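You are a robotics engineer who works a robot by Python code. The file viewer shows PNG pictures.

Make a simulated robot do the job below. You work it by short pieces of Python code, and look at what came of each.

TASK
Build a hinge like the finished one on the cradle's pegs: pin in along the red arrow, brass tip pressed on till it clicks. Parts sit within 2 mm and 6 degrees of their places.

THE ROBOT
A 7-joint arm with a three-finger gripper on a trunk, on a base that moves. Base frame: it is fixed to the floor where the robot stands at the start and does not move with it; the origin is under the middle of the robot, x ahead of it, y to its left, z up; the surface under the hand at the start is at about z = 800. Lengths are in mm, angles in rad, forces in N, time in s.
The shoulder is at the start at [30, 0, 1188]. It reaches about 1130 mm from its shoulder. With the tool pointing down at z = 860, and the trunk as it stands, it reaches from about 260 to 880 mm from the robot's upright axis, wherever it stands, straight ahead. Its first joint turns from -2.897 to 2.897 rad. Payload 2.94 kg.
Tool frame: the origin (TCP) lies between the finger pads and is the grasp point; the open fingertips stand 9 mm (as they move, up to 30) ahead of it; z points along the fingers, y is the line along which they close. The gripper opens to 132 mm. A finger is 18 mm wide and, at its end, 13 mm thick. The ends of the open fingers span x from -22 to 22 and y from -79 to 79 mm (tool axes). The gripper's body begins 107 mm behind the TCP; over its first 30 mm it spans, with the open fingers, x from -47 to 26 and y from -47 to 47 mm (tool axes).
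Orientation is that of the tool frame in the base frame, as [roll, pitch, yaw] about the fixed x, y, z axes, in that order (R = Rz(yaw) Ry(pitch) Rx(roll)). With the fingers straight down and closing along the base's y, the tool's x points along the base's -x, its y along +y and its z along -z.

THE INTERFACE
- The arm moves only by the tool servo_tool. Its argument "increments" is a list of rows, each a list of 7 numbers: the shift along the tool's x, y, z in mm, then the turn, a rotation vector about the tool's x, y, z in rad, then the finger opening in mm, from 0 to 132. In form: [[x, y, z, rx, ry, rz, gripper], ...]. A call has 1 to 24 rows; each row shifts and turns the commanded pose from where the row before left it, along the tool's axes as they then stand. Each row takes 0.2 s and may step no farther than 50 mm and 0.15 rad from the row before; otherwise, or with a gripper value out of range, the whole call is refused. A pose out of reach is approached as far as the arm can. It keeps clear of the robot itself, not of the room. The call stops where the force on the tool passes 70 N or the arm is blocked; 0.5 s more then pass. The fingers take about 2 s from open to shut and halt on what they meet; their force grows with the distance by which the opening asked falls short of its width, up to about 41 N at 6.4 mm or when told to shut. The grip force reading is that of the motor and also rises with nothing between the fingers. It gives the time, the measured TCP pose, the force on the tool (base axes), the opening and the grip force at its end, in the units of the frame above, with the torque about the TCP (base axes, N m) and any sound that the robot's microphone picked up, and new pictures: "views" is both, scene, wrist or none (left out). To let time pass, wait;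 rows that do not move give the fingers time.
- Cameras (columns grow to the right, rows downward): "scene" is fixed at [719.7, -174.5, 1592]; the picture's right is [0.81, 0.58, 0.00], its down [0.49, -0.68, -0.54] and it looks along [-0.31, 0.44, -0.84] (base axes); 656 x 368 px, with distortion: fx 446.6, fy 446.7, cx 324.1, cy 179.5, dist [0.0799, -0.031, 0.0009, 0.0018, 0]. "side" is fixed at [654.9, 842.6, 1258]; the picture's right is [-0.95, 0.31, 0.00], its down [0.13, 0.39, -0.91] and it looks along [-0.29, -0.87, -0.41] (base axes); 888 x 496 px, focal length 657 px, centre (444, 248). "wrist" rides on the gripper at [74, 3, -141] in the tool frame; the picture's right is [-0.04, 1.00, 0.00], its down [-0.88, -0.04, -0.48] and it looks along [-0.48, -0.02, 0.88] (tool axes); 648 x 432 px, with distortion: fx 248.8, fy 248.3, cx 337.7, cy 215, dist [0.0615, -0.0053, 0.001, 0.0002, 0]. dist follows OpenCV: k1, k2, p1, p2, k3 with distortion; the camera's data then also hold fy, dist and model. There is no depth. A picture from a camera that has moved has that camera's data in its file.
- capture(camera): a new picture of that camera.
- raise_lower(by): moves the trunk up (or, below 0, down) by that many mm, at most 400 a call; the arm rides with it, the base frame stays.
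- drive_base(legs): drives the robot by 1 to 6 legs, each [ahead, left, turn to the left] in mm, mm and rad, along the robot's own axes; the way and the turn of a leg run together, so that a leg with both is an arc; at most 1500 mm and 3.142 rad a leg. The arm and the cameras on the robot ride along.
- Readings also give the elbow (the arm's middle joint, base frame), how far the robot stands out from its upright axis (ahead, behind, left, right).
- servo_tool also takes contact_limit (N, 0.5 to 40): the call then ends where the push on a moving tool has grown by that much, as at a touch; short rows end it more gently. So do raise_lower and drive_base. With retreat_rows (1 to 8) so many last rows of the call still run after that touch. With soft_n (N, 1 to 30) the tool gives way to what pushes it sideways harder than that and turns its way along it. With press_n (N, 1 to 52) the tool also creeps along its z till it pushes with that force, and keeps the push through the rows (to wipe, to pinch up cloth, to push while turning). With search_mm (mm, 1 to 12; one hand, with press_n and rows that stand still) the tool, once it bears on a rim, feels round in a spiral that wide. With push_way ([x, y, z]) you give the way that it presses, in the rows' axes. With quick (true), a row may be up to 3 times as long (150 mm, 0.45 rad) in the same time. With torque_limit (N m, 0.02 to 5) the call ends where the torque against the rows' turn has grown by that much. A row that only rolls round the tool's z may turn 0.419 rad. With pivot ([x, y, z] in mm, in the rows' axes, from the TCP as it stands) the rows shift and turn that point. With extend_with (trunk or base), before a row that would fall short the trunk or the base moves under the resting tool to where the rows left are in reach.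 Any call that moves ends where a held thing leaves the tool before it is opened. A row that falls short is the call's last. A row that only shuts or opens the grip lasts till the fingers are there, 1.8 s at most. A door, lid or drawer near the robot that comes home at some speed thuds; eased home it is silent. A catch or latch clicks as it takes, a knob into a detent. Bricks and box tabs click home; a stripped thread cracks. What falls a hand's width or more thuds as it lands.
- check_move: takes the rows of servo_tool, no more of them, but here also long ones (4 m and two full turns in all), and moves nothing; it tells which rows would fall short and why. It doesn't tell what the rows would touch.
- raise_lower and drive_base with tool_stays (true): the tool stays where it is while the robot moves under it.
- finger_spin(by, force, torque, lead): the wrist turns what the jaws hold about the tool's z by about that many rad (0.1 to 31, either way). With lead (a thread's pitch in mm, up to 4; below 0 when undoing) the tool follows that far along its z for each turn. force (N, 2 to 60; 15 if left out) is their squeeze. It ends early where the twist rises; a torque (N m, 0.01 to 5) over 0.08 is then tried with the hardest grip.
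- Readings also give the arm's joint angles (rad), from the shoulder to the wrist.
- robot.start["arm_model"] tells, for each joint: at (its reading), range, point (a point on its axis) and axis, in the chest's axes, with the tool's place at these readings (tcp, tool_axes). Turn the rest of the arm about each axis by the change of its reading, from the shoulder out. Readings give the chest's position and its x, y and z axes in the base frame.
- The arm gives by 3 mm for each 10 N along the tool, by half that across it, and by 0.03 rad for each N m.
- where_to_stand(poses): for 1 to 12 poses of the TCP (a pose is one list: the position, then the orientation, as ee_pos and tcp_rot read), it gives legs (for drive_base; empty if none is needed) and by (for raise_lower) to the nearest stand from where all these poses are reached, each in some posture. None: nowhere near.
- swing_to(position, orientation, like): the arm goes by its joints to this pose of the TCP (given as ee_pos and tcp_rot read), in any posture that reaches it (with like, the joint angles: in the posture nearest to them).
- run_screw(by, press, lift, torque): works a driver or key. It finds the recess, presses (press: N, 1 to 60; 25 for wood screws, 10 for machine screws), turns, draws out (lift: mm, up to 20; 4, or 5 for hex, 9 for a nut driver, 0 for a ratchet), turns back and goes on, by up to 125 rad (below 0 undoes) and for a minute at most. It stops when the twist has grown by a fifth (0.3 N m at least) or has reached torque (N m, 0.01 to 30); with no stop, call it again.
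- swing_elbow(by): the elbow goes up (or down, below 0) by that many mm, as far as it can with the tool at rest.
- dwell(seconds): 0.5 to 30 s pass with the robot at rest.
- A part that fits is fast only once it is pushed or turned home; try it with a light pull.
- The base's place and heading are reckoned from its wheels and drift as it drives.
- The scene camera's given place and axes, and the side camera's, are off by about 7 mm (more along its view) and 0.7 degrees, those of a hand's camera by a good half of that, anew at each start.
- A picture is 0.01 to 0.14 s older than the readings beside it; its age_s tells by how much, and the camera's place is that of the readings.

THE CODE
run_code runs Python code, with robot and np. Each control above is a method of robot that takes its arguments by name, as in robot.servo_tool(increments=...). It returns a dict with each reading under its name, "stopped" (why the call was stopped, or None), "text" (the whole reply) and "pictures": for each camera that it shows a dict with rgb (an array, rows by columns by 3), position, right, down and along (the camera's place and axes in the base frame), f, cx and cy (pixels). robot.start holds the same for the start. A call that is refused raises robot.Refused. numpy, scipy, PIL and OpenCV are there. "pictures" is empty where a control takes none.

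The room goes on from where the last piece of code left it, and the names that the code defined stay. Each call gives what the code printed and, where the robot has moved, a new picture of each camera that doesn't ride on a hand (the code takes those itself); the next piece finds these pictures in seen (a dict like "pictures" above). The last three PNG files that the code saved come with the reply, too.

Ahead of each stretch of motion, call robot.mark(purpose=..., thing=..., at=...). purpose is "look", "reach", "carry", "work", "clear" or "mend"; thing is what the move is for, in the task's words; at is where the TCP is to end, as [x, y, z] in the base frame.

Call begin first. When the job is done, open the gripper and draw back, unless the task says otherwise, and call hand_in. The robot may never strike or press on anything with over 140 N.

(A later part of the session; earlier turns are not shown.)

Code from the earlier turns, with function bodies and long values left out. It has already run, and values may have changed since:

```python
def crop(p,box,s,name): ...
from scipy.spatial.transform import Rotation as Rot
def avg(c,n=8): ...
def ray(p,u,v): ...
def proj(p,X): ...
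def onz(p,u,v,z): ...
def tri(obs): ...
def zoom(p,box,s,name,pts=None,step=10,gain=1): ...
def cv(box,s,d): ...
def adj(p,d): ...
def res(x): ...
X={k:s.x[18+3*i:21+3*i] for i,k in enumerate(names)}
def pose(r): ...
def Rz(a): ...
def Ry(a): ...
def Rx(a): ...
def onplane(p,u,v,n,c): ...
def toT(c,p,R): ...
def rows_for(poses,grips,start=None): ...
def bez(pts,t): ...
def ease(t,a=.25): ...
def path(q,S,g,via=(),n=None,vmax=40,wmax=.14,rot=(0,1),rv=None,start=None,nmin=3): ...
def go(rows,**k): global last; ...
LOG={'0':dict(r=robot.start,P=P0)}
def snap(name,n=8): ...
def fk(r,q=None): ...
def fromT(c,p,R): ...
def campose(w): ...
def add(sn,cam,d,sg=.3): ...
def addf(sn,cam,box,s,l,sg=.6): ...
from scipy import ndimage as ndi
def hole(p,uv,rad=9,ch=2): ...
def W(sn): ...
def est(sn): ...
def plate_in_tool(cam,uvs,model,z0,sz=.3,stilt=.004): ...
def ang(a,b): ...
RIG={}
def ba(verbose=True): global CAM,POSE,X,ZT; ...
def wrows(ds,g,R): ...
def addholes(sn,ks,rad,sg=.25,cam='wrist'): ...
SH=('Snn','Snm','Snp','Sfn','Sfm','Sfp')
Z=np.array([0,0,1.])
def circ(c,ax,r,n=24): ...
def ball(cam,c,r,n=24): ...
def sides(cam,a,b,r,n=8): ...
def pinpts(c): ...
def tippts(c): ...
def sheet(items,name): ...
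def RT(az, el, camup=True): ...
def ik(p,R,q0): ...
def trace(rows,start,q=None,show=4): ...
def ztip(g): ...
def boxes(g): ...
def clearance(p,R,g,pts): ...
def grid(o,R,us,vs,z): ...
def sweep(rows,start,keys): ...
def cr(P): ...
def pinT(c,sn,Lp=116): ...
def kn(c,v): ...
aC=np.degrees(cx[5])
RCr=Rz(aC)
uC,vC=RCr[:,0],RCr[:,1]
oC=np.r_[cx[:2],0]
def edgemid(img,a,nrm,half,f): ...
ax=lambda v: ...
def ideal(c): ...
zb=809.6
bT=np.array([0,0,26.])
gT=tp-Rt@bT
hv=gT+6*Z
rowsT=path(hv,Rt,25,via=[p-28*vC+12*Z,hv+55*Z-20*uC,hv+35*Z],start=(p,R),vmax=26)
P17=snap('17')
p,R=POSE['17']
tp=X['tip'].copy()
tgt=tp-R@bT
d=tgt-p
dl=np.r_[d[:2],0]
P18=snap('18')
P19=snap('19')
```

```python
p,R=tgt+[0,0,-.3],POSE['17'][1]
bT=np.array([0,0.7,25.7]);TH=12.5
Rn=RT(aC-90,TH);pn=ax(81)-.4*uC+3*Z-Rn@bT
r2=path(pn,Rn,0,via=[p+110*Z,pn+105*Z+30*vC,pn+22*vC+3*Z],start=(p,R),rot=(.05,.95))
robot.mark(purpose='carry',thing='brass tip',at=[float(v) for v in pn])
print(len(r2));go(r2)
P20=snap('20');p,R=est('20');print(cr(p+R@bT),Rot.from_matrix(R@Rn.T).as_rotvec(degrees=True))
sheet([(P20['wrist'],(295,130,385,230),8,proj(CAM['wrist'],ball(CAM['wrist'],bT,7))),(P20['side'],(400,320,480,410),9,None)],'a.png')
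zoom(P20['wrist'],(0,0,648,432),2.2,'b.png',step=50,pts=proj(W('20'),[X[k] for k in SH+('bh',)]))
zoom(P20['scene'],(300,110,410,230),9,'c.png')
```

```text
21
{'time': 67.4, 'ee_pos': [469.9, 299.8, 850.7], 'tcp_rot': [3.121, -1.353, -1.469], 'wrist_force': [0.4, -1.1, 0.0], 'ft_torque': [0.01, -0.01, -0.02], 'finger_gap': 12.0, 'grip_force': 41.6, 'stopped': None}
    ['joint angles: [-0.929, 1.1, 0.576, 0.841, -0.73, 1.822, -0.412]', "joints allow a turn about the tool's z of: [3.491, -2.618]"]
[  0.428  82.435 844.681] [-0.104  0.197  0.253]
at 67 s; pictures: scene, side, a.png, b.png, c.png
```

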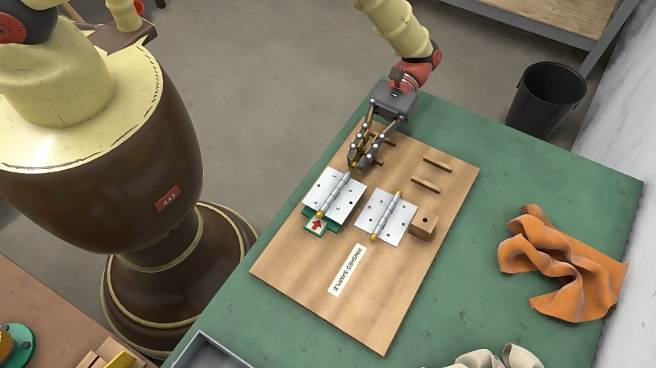

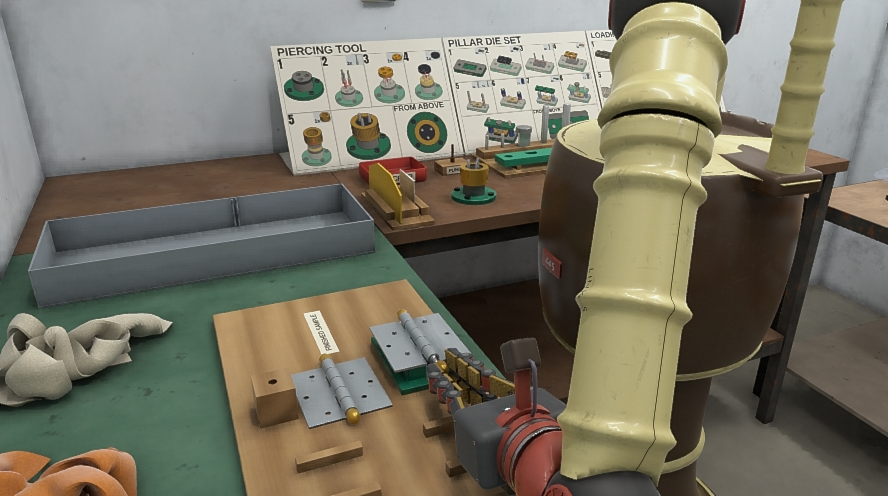

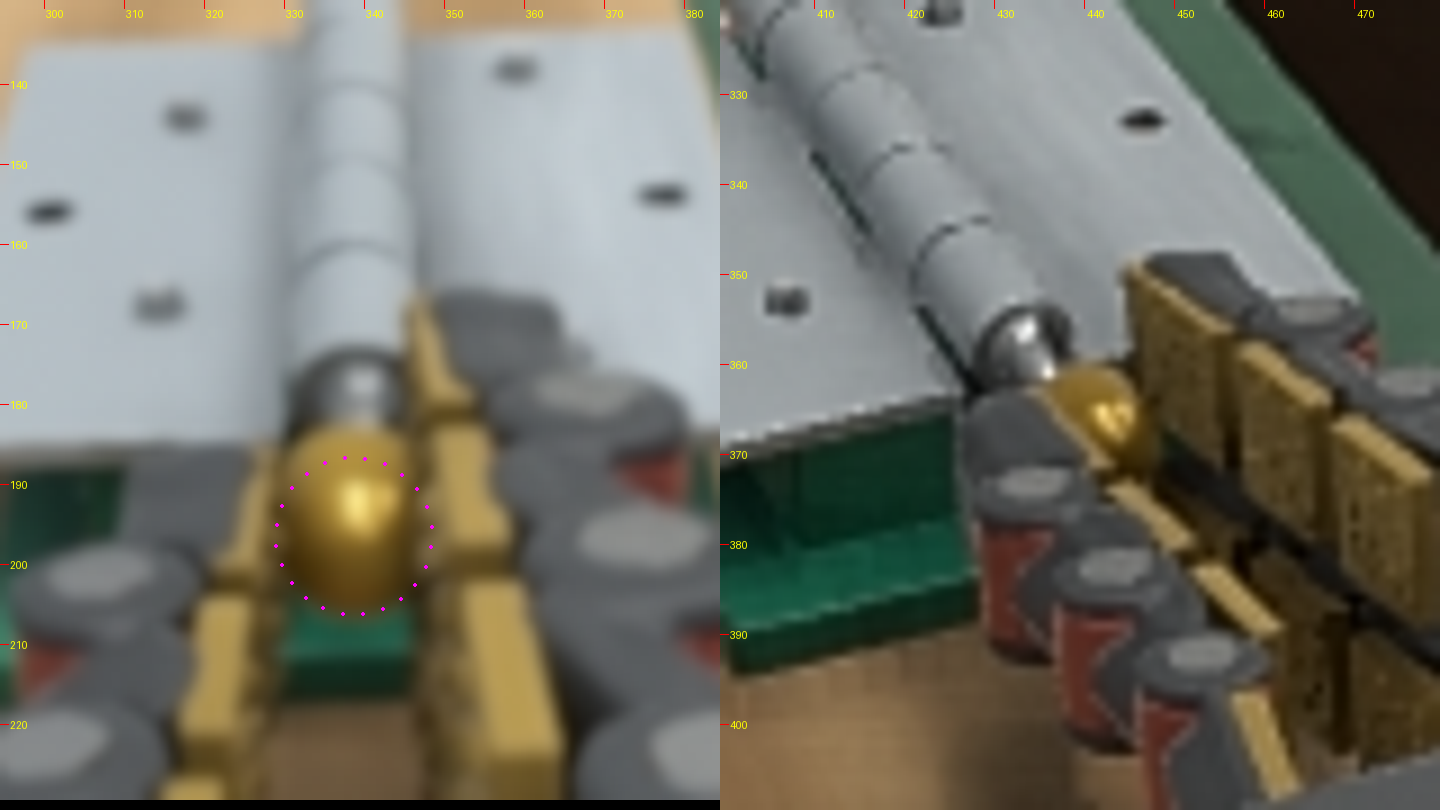

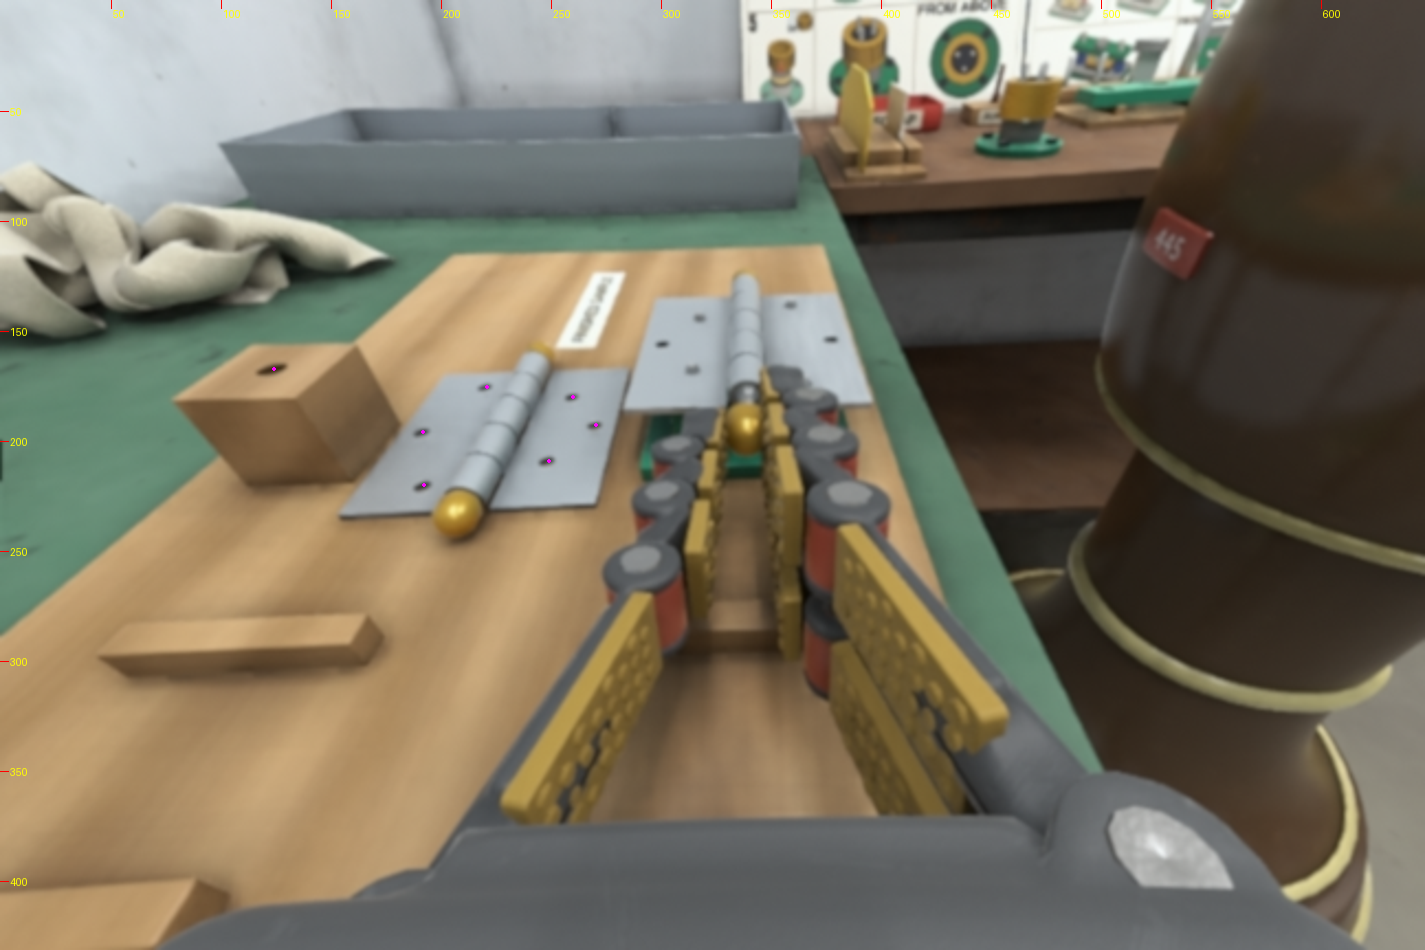

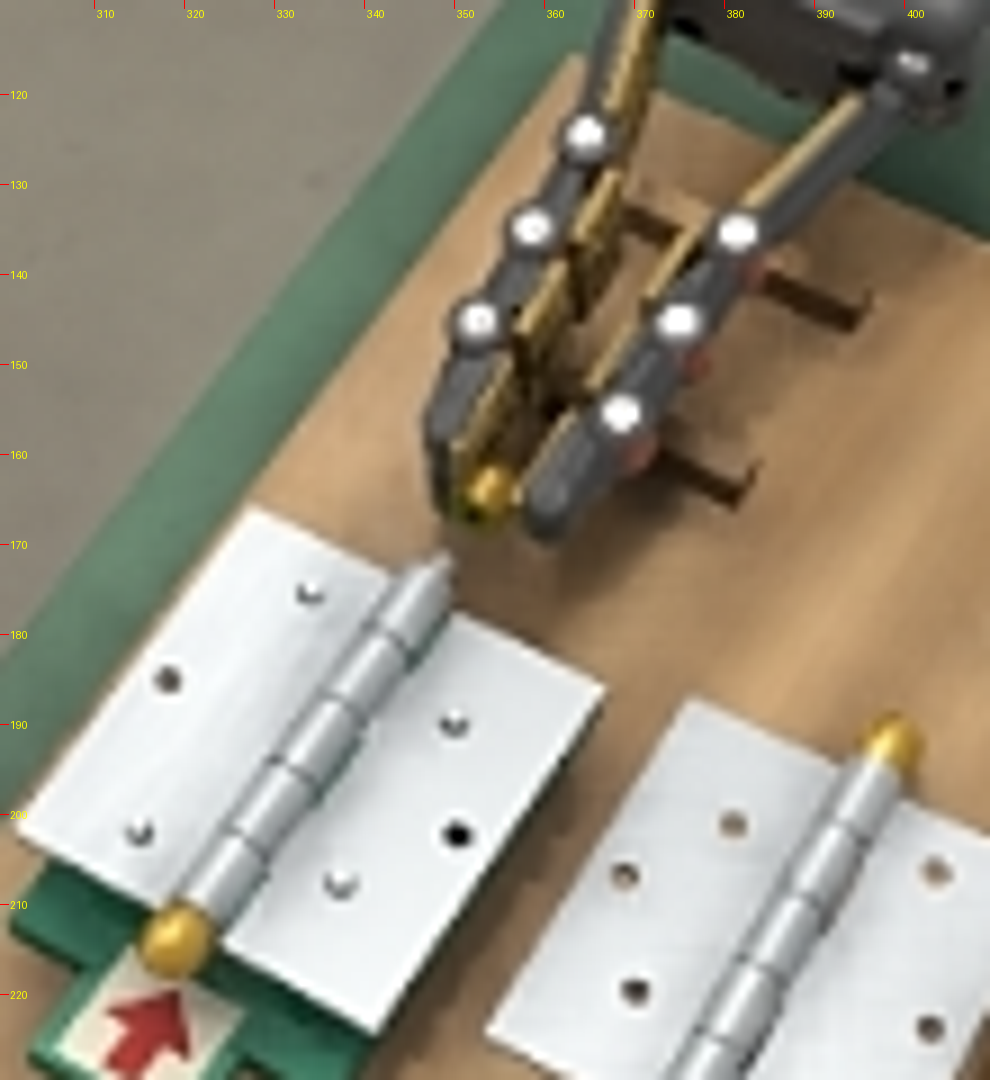

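```python
addholes('20',SH,7);addholes('20',['bh'],10)
X['A3m']=X['A1m']+5.2*vC-.3*uC;X['B3m']=X['B2m']+4.4*vC-1*uC
addholes('20',['A3m','B3m'],5.5);addholes('20',['A3m','B3m'],5,cam='side');addholes('20',['A3m','B3m'],3,cam='scene')
X['K3']=ax(55)
add('20','wrist',{'K3':(295+352/8-.5,130+405/8-.5)},.6);add('17','side',{'K3':(360+516/7-.5,295+445/7-.5)},.4)
X['T.b']=bT.copy()
add('20','wrist',{'T.b':(338.4,196.4)},.3);add('20','side',{'T.b':(400+(1103-720)/9-.5,320+430/9-.5)},.6);add('20','scene',{'T.b':(300+488/9-.5,110+494/9-.5)},.7)
ba(False)
def cr(P): return (np.array(P)-oC)@RCr
p,R=POSE['20']
for k in('A1m','B2m','Kp','Km','Kn','A3m','B3m','K3'):print(k,cr(X[k]))
print('ball',X['T.b'],cr(p+R@X['T.b']),cr(p+R@bT),RCr.T@R@[np.sin(np.radians(TH)),0,np.cos(np.radians(TH))])
dTip=np.array([np.sin(np.radians(TH)),0,np.cos(np.radians(TH))])
def tipT(c,sn):
    p,R=POSE[sn] if sn in POSE else est(sn);b=p+R@bT
    return proj(c,np.r_[ball(c,b,6.9,16),circ(b+7.6*R@dTip,R@dTip,6.9,16)])
u3=(cr(X['A3m'])[0]+cr(X['B3m'])[0])/2;v3=cr(X['A3m'])[1]
def ax3(v): return oC+u3*uC+(v3+v)*vC+X['Kp'][2]*Z
def k3(c): return proj(c,np.r_[circ(ax3(50),vC,6.9,16),sides(c,ax3(-50),ax3(50),6.9,8),circ(ax3(56.5),vC,2.5,8)])
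sheet([(P20['wrist'],(318,120,360,212),11,np.r_[tipT(W('20'),'20'),k3(W('20'))]),(P20['side'],(420,345,455,380),15,np.r_[tipT(CAM['side'],'20'),k3(CAM['side'])]),(P17['side'],(420,345,445,372),15,k3(CAM['side']))],'a.png')
```

```text
Snn [-0.689  0.391] Snm [-0.773  0.516] Snp [-0.697  0.402] Sfn [-0.675  0.483] Sfm [-0.825  0.468] Sfp [-0.669  0.567] 
bh [-0.785  0.412] 
A3m [-0.476  0.34 ] B3m [-0.932  0.177] 
A3m [0.255 0.029] B3m [0.125 0.072] 
A3m [-0.042 -0.024] B3m [ 0.178 -0.123] 
A1m [-37.36    0.306 837.747]
B2m [ 37.162   0.164 837.498]
Kp [ -0.322  50.112 841.997]
Km [ -0.465  10.111 842.457]
Kn [ -0.303 -49.046 841.876]
A3m [-37.867   5.587 837.79 ]
B3m [ 36.276   4.987 837.834]
K3 [ -0.113  56.565 842.493]
ball [ 0.309  0.516 25.689] [  0.066  82.344 845.113] [ -0.119  82.399 844.81 ] [ 0.004 -1.     0.002]
at 67 s; pictures: a.png
```

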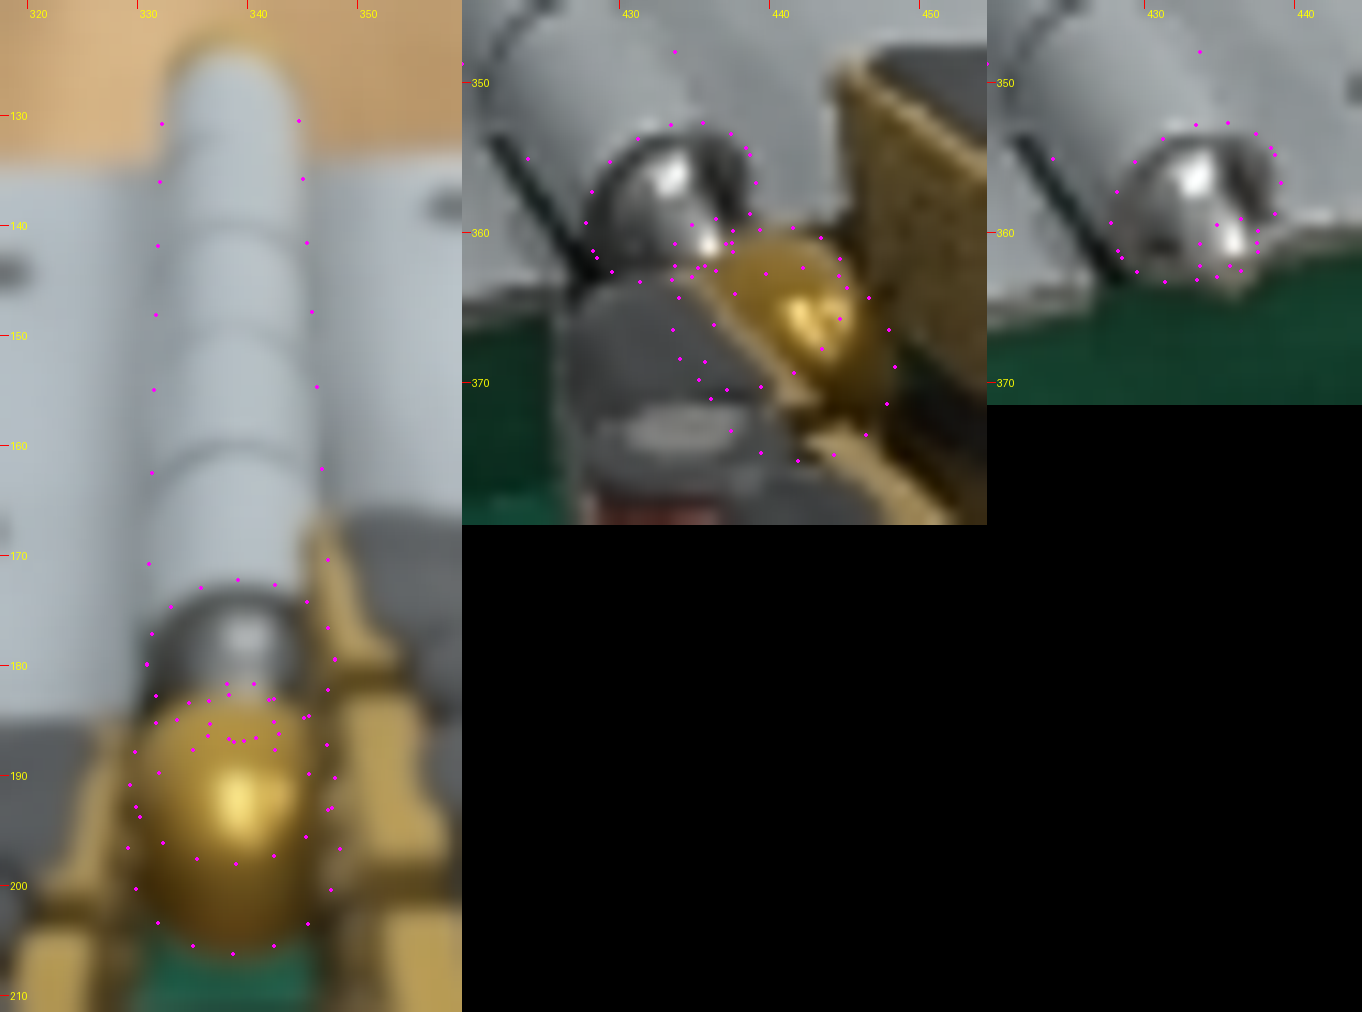

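```python
p,R=POSE['20']
ds=[-1.5*vC-.9*Z-.25*uC,-2.5*vC-1.2*Z-.3*uC,-2.5*vC-.8*Z-.15*uC,-2*vC-.2*Z,-1.3*vC]
go(wrows(ds,0,R),contact_limit=4)
def look(sn,refit=True):
    P=snap(sn)
    addholes(sn,SH,7);addholes(sn,['bh'],10);ba(False);p,R=POSE[sn]
    print('ball',cr(p+R@bT),RCr.T@R@dTip)
    for k in('A3m','B3m'):
        a=hole(P['side'],proj(CAM['side'],X[k])[0],5);print(k,cr(onz(CAM['side'],*a,X[k][2]))-cr(X[k]))
    sheet([(P['wrist'],(318,115,360,212),10,np.r_[tipT(W(sn),sn),k3(W(sn))]),(P['side'],(390,302,455,382),11,np.r_[tipT(CAM['side'],sn),k3(CAM['side'])])],'a.png')
    zoom(P['scene'],(295,145,380,240),11,'b.png')
    return P
P21=look('21')
```

```text
{'time': 68.8, 'ee_pos': [469.5, 288.9, 848.0], 'tcp_rot': [3.121, -1.353, -1.469], 'wrist_force': [-0.3, 0.3, -0.1], 'ft_torque': [0.0, 0.02, 0.01], 'finger_gap': 12.0, 'grip_force': 40.7, 'stopped': None}
    ['joint angles: [-0.92, 1.084, 0.592, 0.86, -0.733, 1.803, -0.401]', "joints allow a turn about the tool's z of: [3.491, -2.618]"]
Snn [-1.02  -0.833] Snm [-0.968 -0.803] Snp [-1.007 -0.889] Sfn [-0.998 -0.786] Sfm [-1.046 -0.884] Sfp [-1.237 -0.86 ] 
bh [-1.594 -1.181] 
ball [ -1.142  72.059 841.667] [ 0.003 -1.     0.   ]
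A3m [0.    0.101 0.   ]
B3m [-0.039  0.245  0.   ]
at 69 s; pictures: scene, side, a.png, b.png
```

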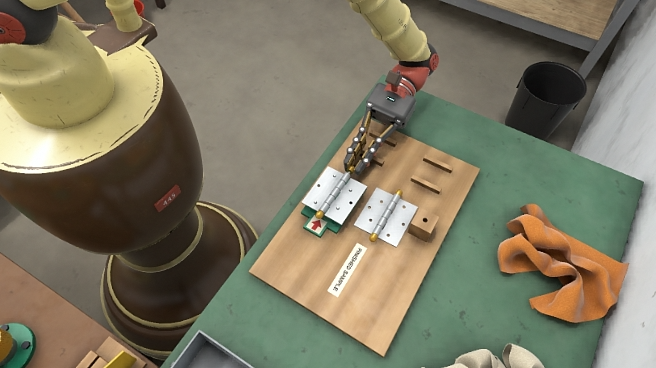

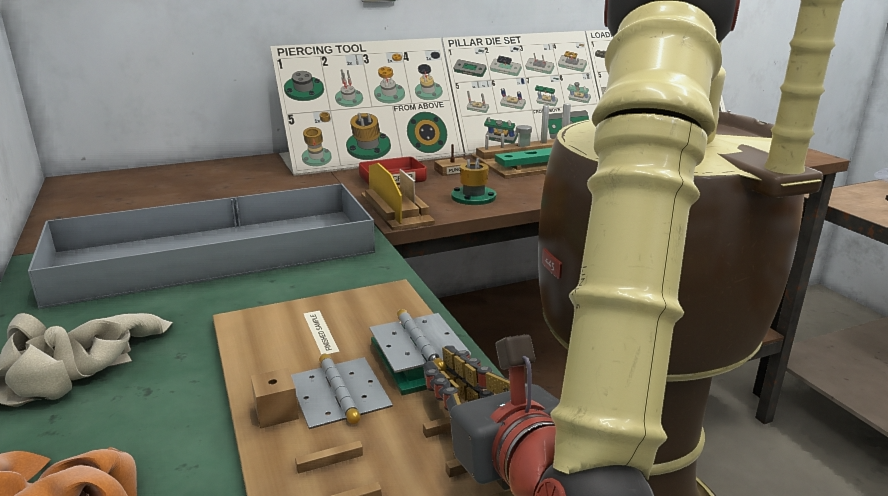

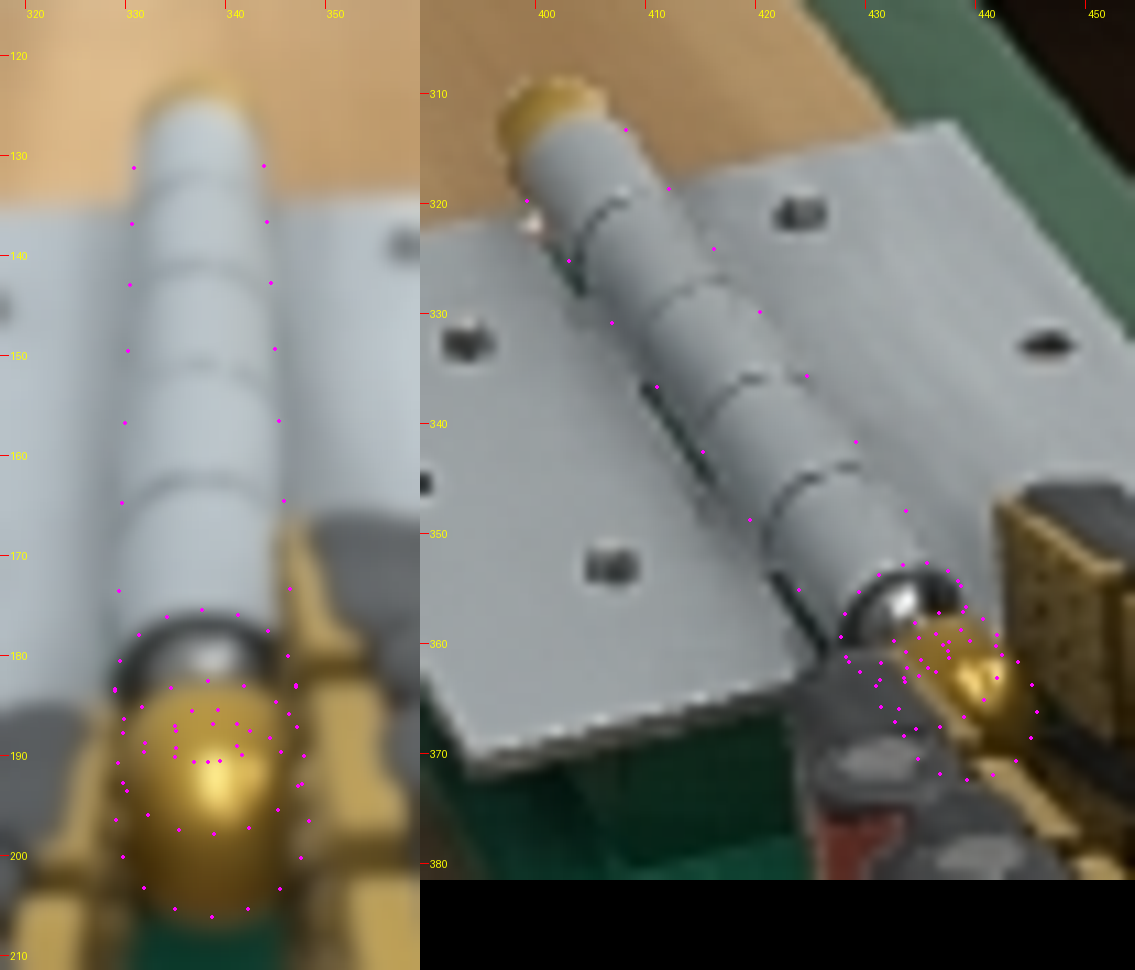

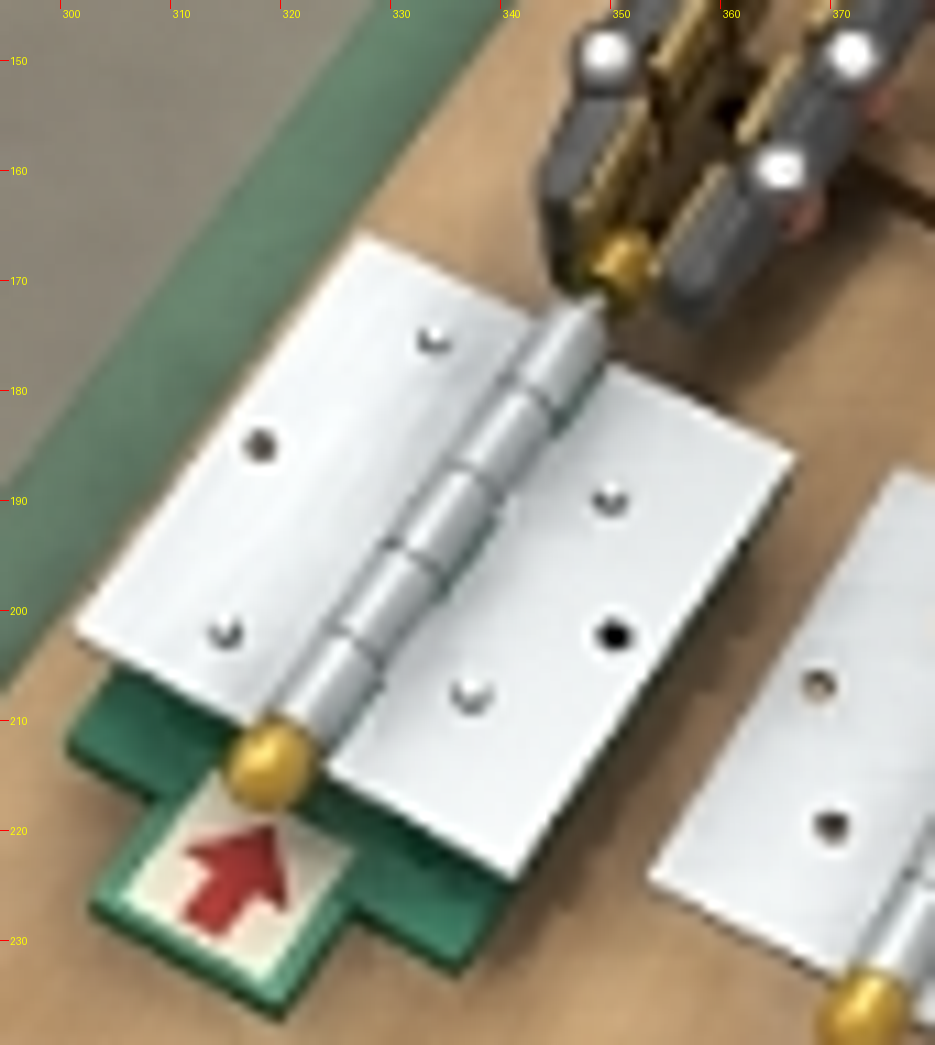

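```python
p,R=POSE['21']
robot.mark(purpose='work',thing='brass tip',at=[float(v) for v in p-8.5*vC])
def headpos(P):
    out=[]
    for c,(u0,v0,u1,v1) in(('scene',(305,205,328,228)),('side',(385,298,410,318))):
        a=P[c]['rgb'][v0:v1,u0:u1].astype(float);w=np.clip((a[...,0]-a[...,2])/(a[...,0]+1)-.5,0,.15)*(a[...,1]>.55*a[...,0])
        y,x=ndi.center_of_mass(w);out.append(cr(onz(CAM[c],x+u0,y+v0,842))[:2])
    return np.array(out)
go(wrows([-.6*vC+.2*uC,-.8*vC+.05*uC]+[-.8*vC]*4,0,R),contact_limit=5)
P22=look('22');print(headpos(P22)-headpos(P21))
```

```text
{'time': 70.3, 'ee_pos': [469.5, 284.2, 847.1], 'tcp_rot': [3.121, -1.353, -1.467], 'wrist_force': [0.4, 0.1, -0.2], 'ft_torque': [0.02, 0.02, 0.01], 'finger_gap': 12.0, 'grip_force': 40.7, 'stopped': None}
    ['joint angles: [-0.916, 1.077, 0.597, 0.869, -0.737, 1.796, -0.398]', "joints allow a turn about the tool's z of: [3.491, -2.618]"]
Snn [0.482 0.421] Snm [0.477 0.314] Snp [0.672 0.413] Sfn [0.532 0.606] Sfm [0.893 0.479] Sfp [0.865 0.553] 
bh [1.113 0.569] 
ball [ -1.069  68.176 841.323] [ 0.004 -1.     0.001]
A3m [0.    0.084 0.   ]
B3m [-0.104  0.21   0.   ]
[[ 0.491 -0.424]
 [-0.384  0.261]]
at 70 s; pictures: scene, side, a.png, b.png
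```

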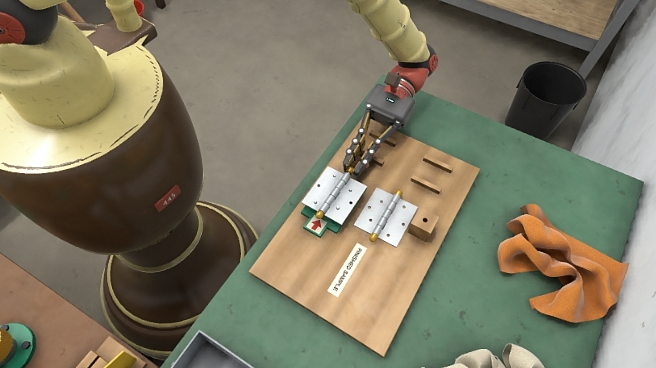

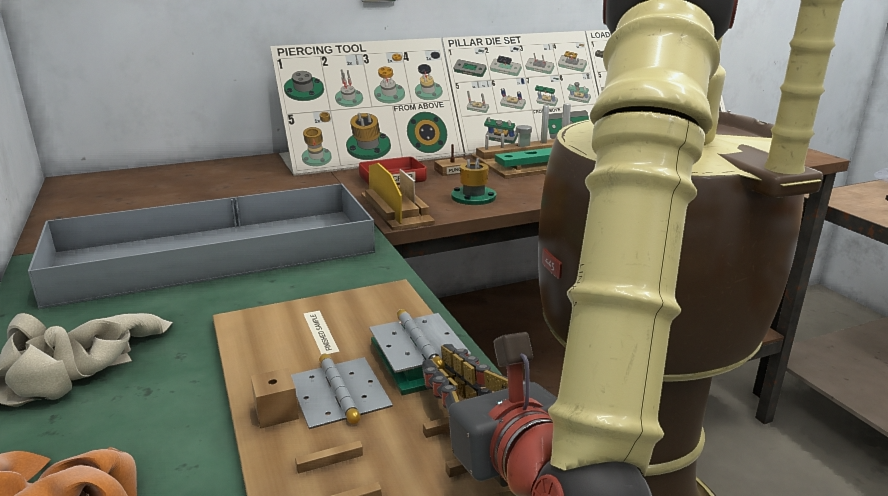

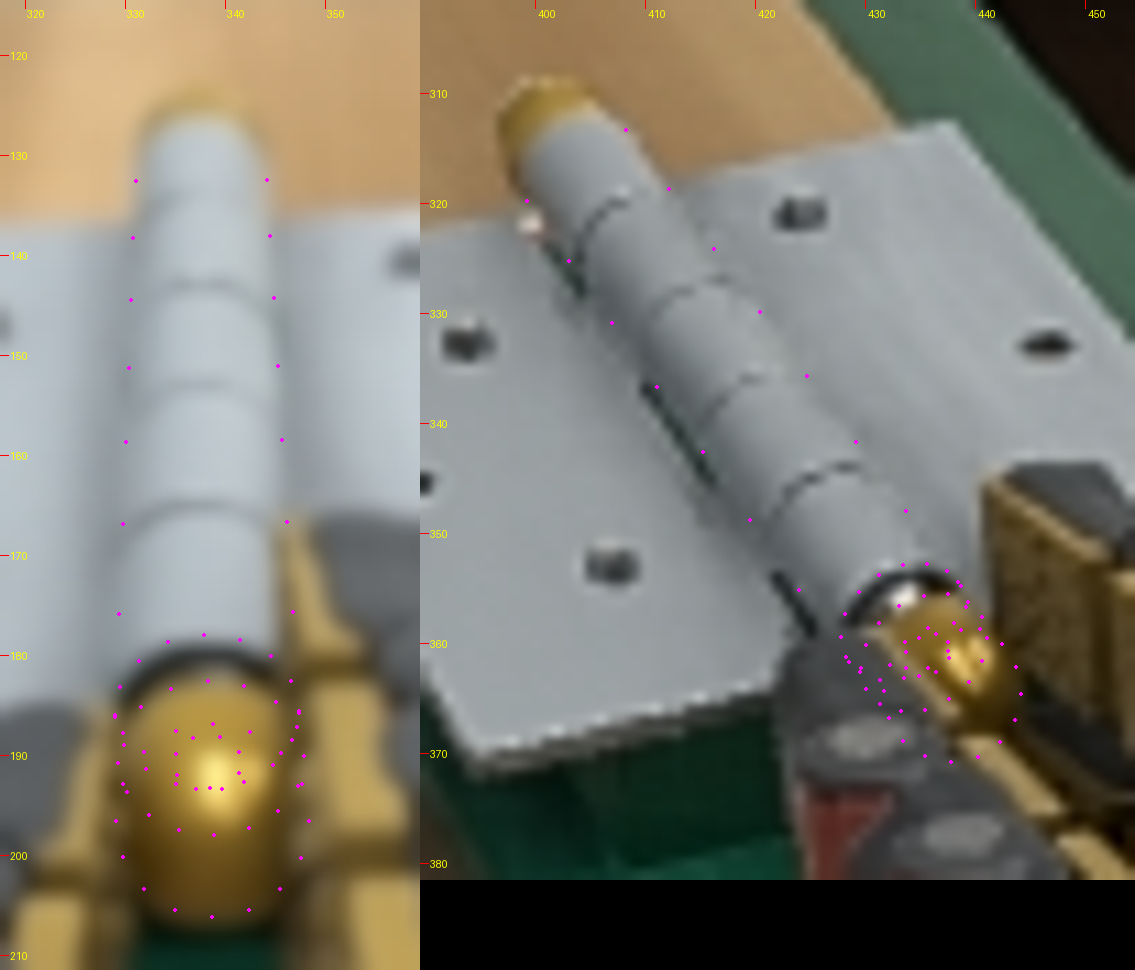

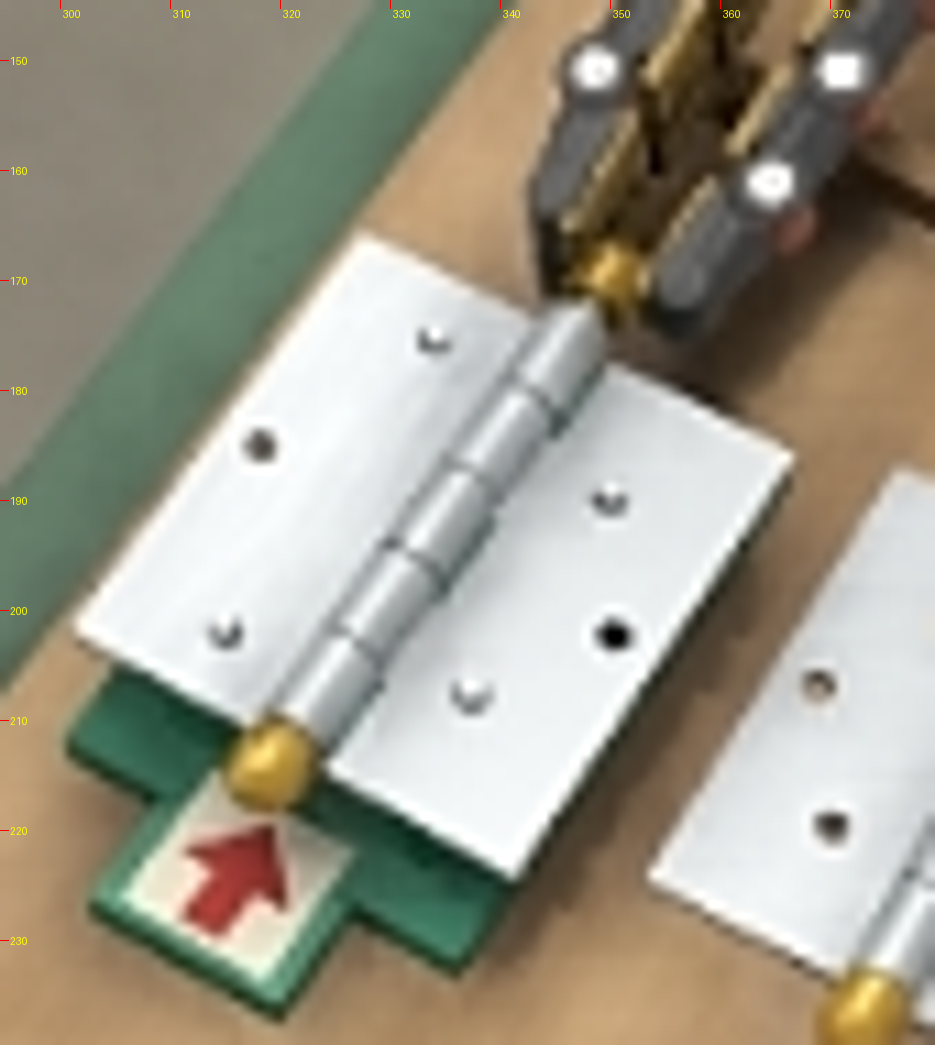

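```python
p,R=POSE['22']
go(wrows([-.6*vC+.15*uC+.2*Z,-.8*vC+.1*Z]+[-.8*vC]*5,0,R),contact_limit=10)
P23=look('23');print(headpos(P23)-headpos(P22))
```

```text
{'time': 72.2, 'ee_pos': [470.3, 279.3, 849.3], 'tcp_rot': [3.121, -1.351, -1.469], 'wrist_force': [0.1, 0.8, -0.5], 'ft_torque': [0.02, -0.01, 0.01], 'finger_gap': 12.0, 'grip_force': 40.8, 'stopped': None}
    ['joint angles: [-0.911, 1.065, 0.607, 0.883, -0.74, 1.785, -0.393]', "joints allow a turn about the tool's z of: [3.491, -2.618]"]
Snn [-0.1   -0.955] Snm [-0.099 -1.096] Snp [-0.258 -1.12 ] Sfn [-0.117 -0.876] Sfm [-0.136 -1.033] Sfp [-0.151 -1.325] 
bh [-0.22  -1.399] 
ball [ -0.976  62.208 841.765] [ 0.003 -1.    -0.001]
A3m [ 0.027 -0.328  0.   ]
B3m [-0.053  0.254  0.   ]
[[ 0.467 -3.743]
 [ 1.016 -0.292]]
at 72 s; pictures: scene, side, a.png, b.png
```

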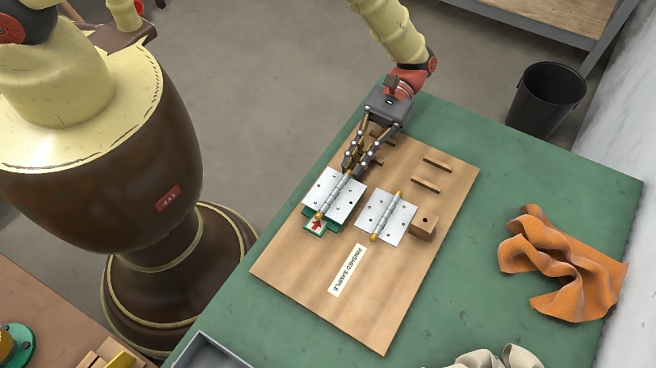

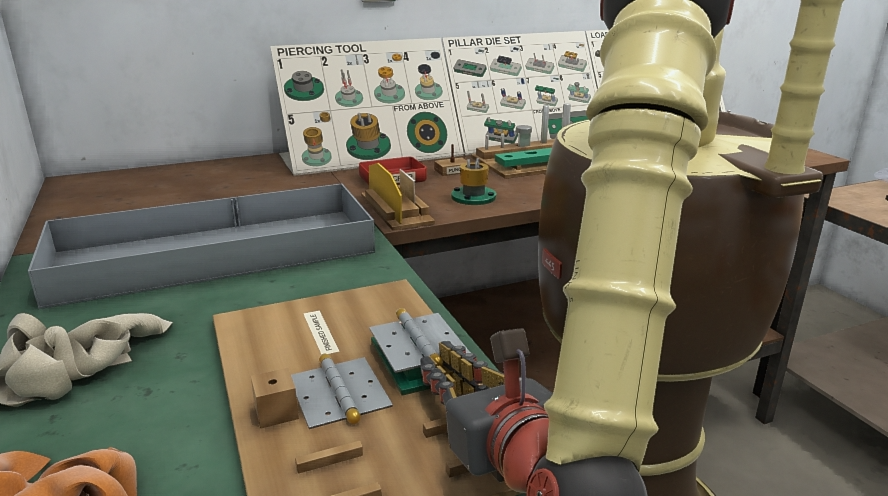

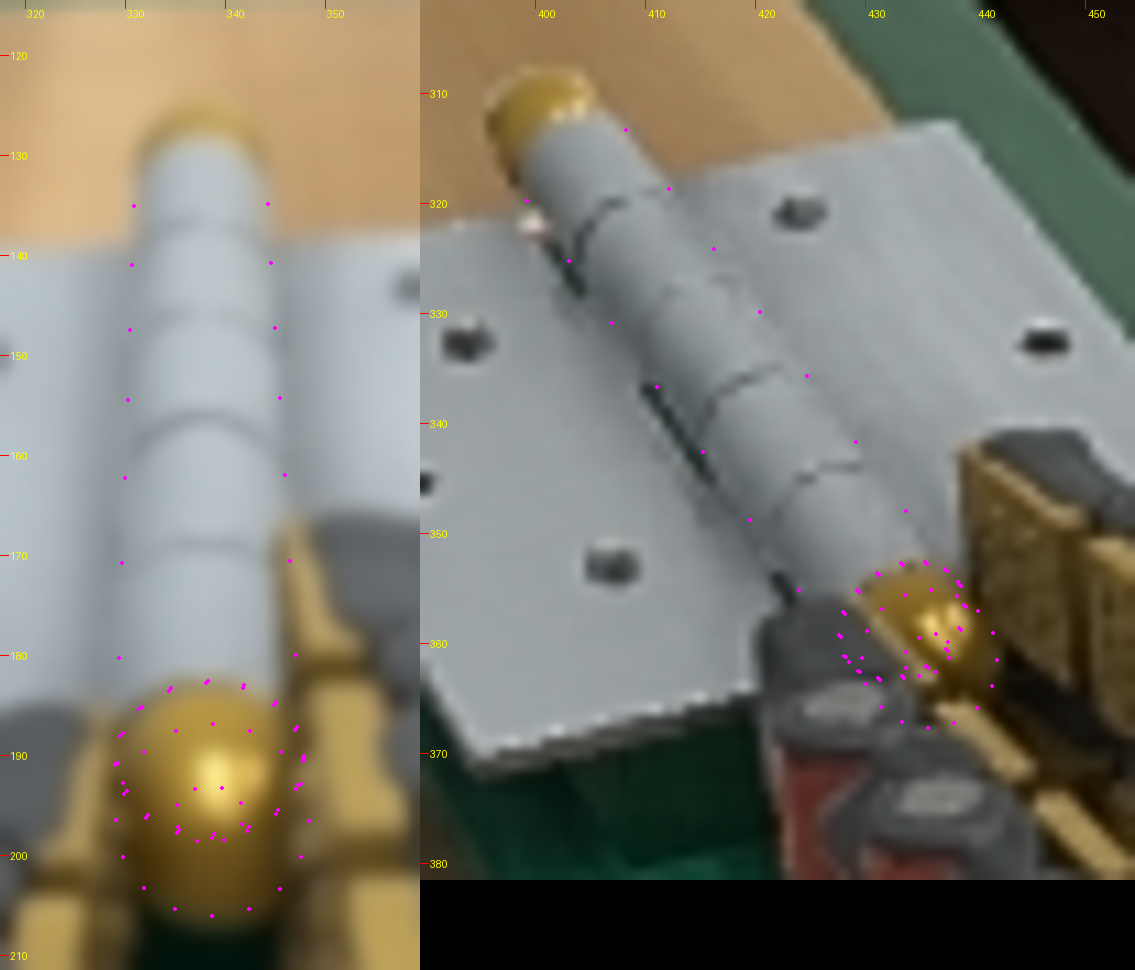

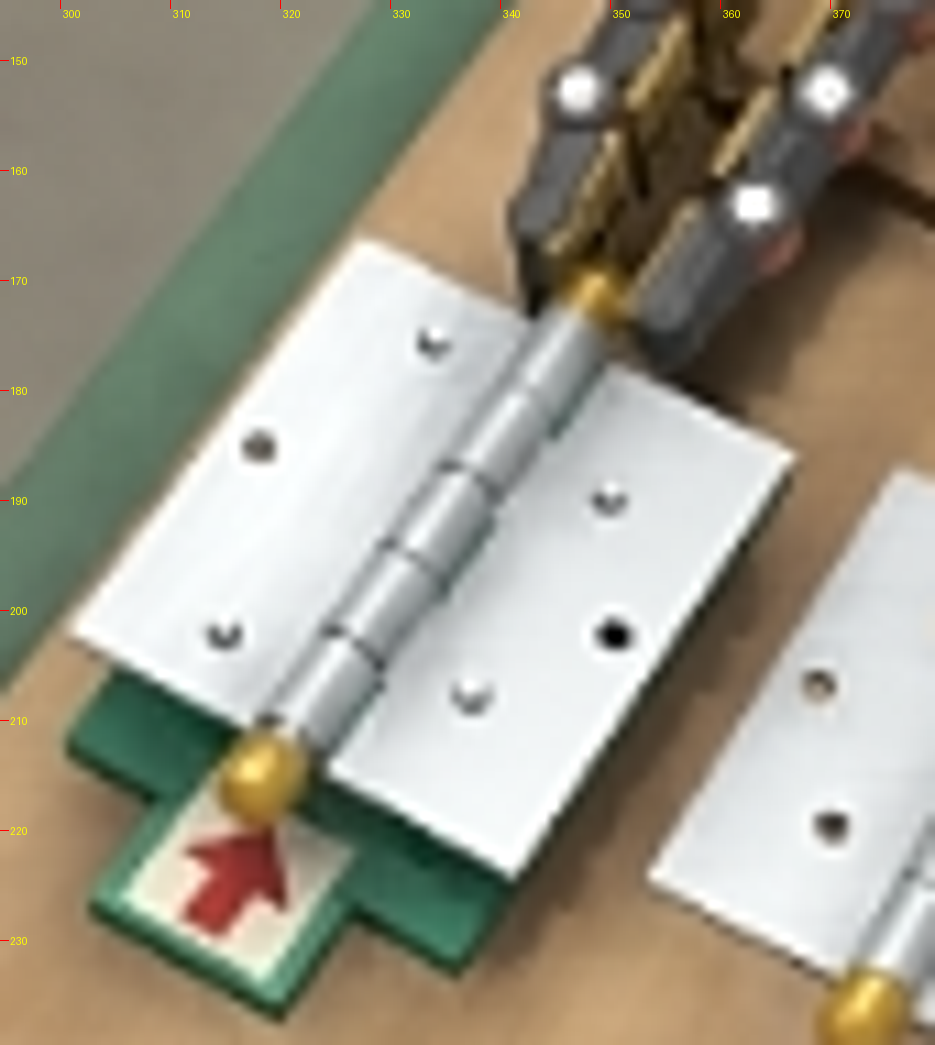

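```python
sx=RIG['sa']['x'];Rs=Rz(np.degrees(sx[5]));zs=sx[2]+(X['Kp'][2]-X['A1m'][2])
def axs(v): return np.r_[sx[:2],zs]+v*Rs[:,1]
items=[]
for sn in('9','10'):
    c=W(sn)
    for v in(-57.3,57.6):
        u=proj(c,axs(v))[0].round().astype(int)
        items.append((LOG[sn]['P']['wrist'],(u[0]-20,u[1]-20,u[0]+20,u[1]+20),9,proj(c,np.r_[ball(c,axs(v),6.9),circ(axs(np.sign(v)*50),Rs[:,1],6.9,12)])))
sheet(items,'a.png')
items=[]
for sn,v in(('22',-57.3),('23',-60.3)):
    for cn in('scene','side'):
        c=CAM[cn];u=proj(c,ax3(-57))[0].round().astype(int)
        items.append((LOG[sn]['P'][cn],(u[0]-10,u[1]-10,u[0]+10,u[1]+10),18,proj(c,ball(c,ax3(v),6.9))))
sheet(items,'b.png');print(v3,u3)
```

```text
5.587358038890556 -0.7953006828976186
at 72 s; pictures: a.png, b.png
```

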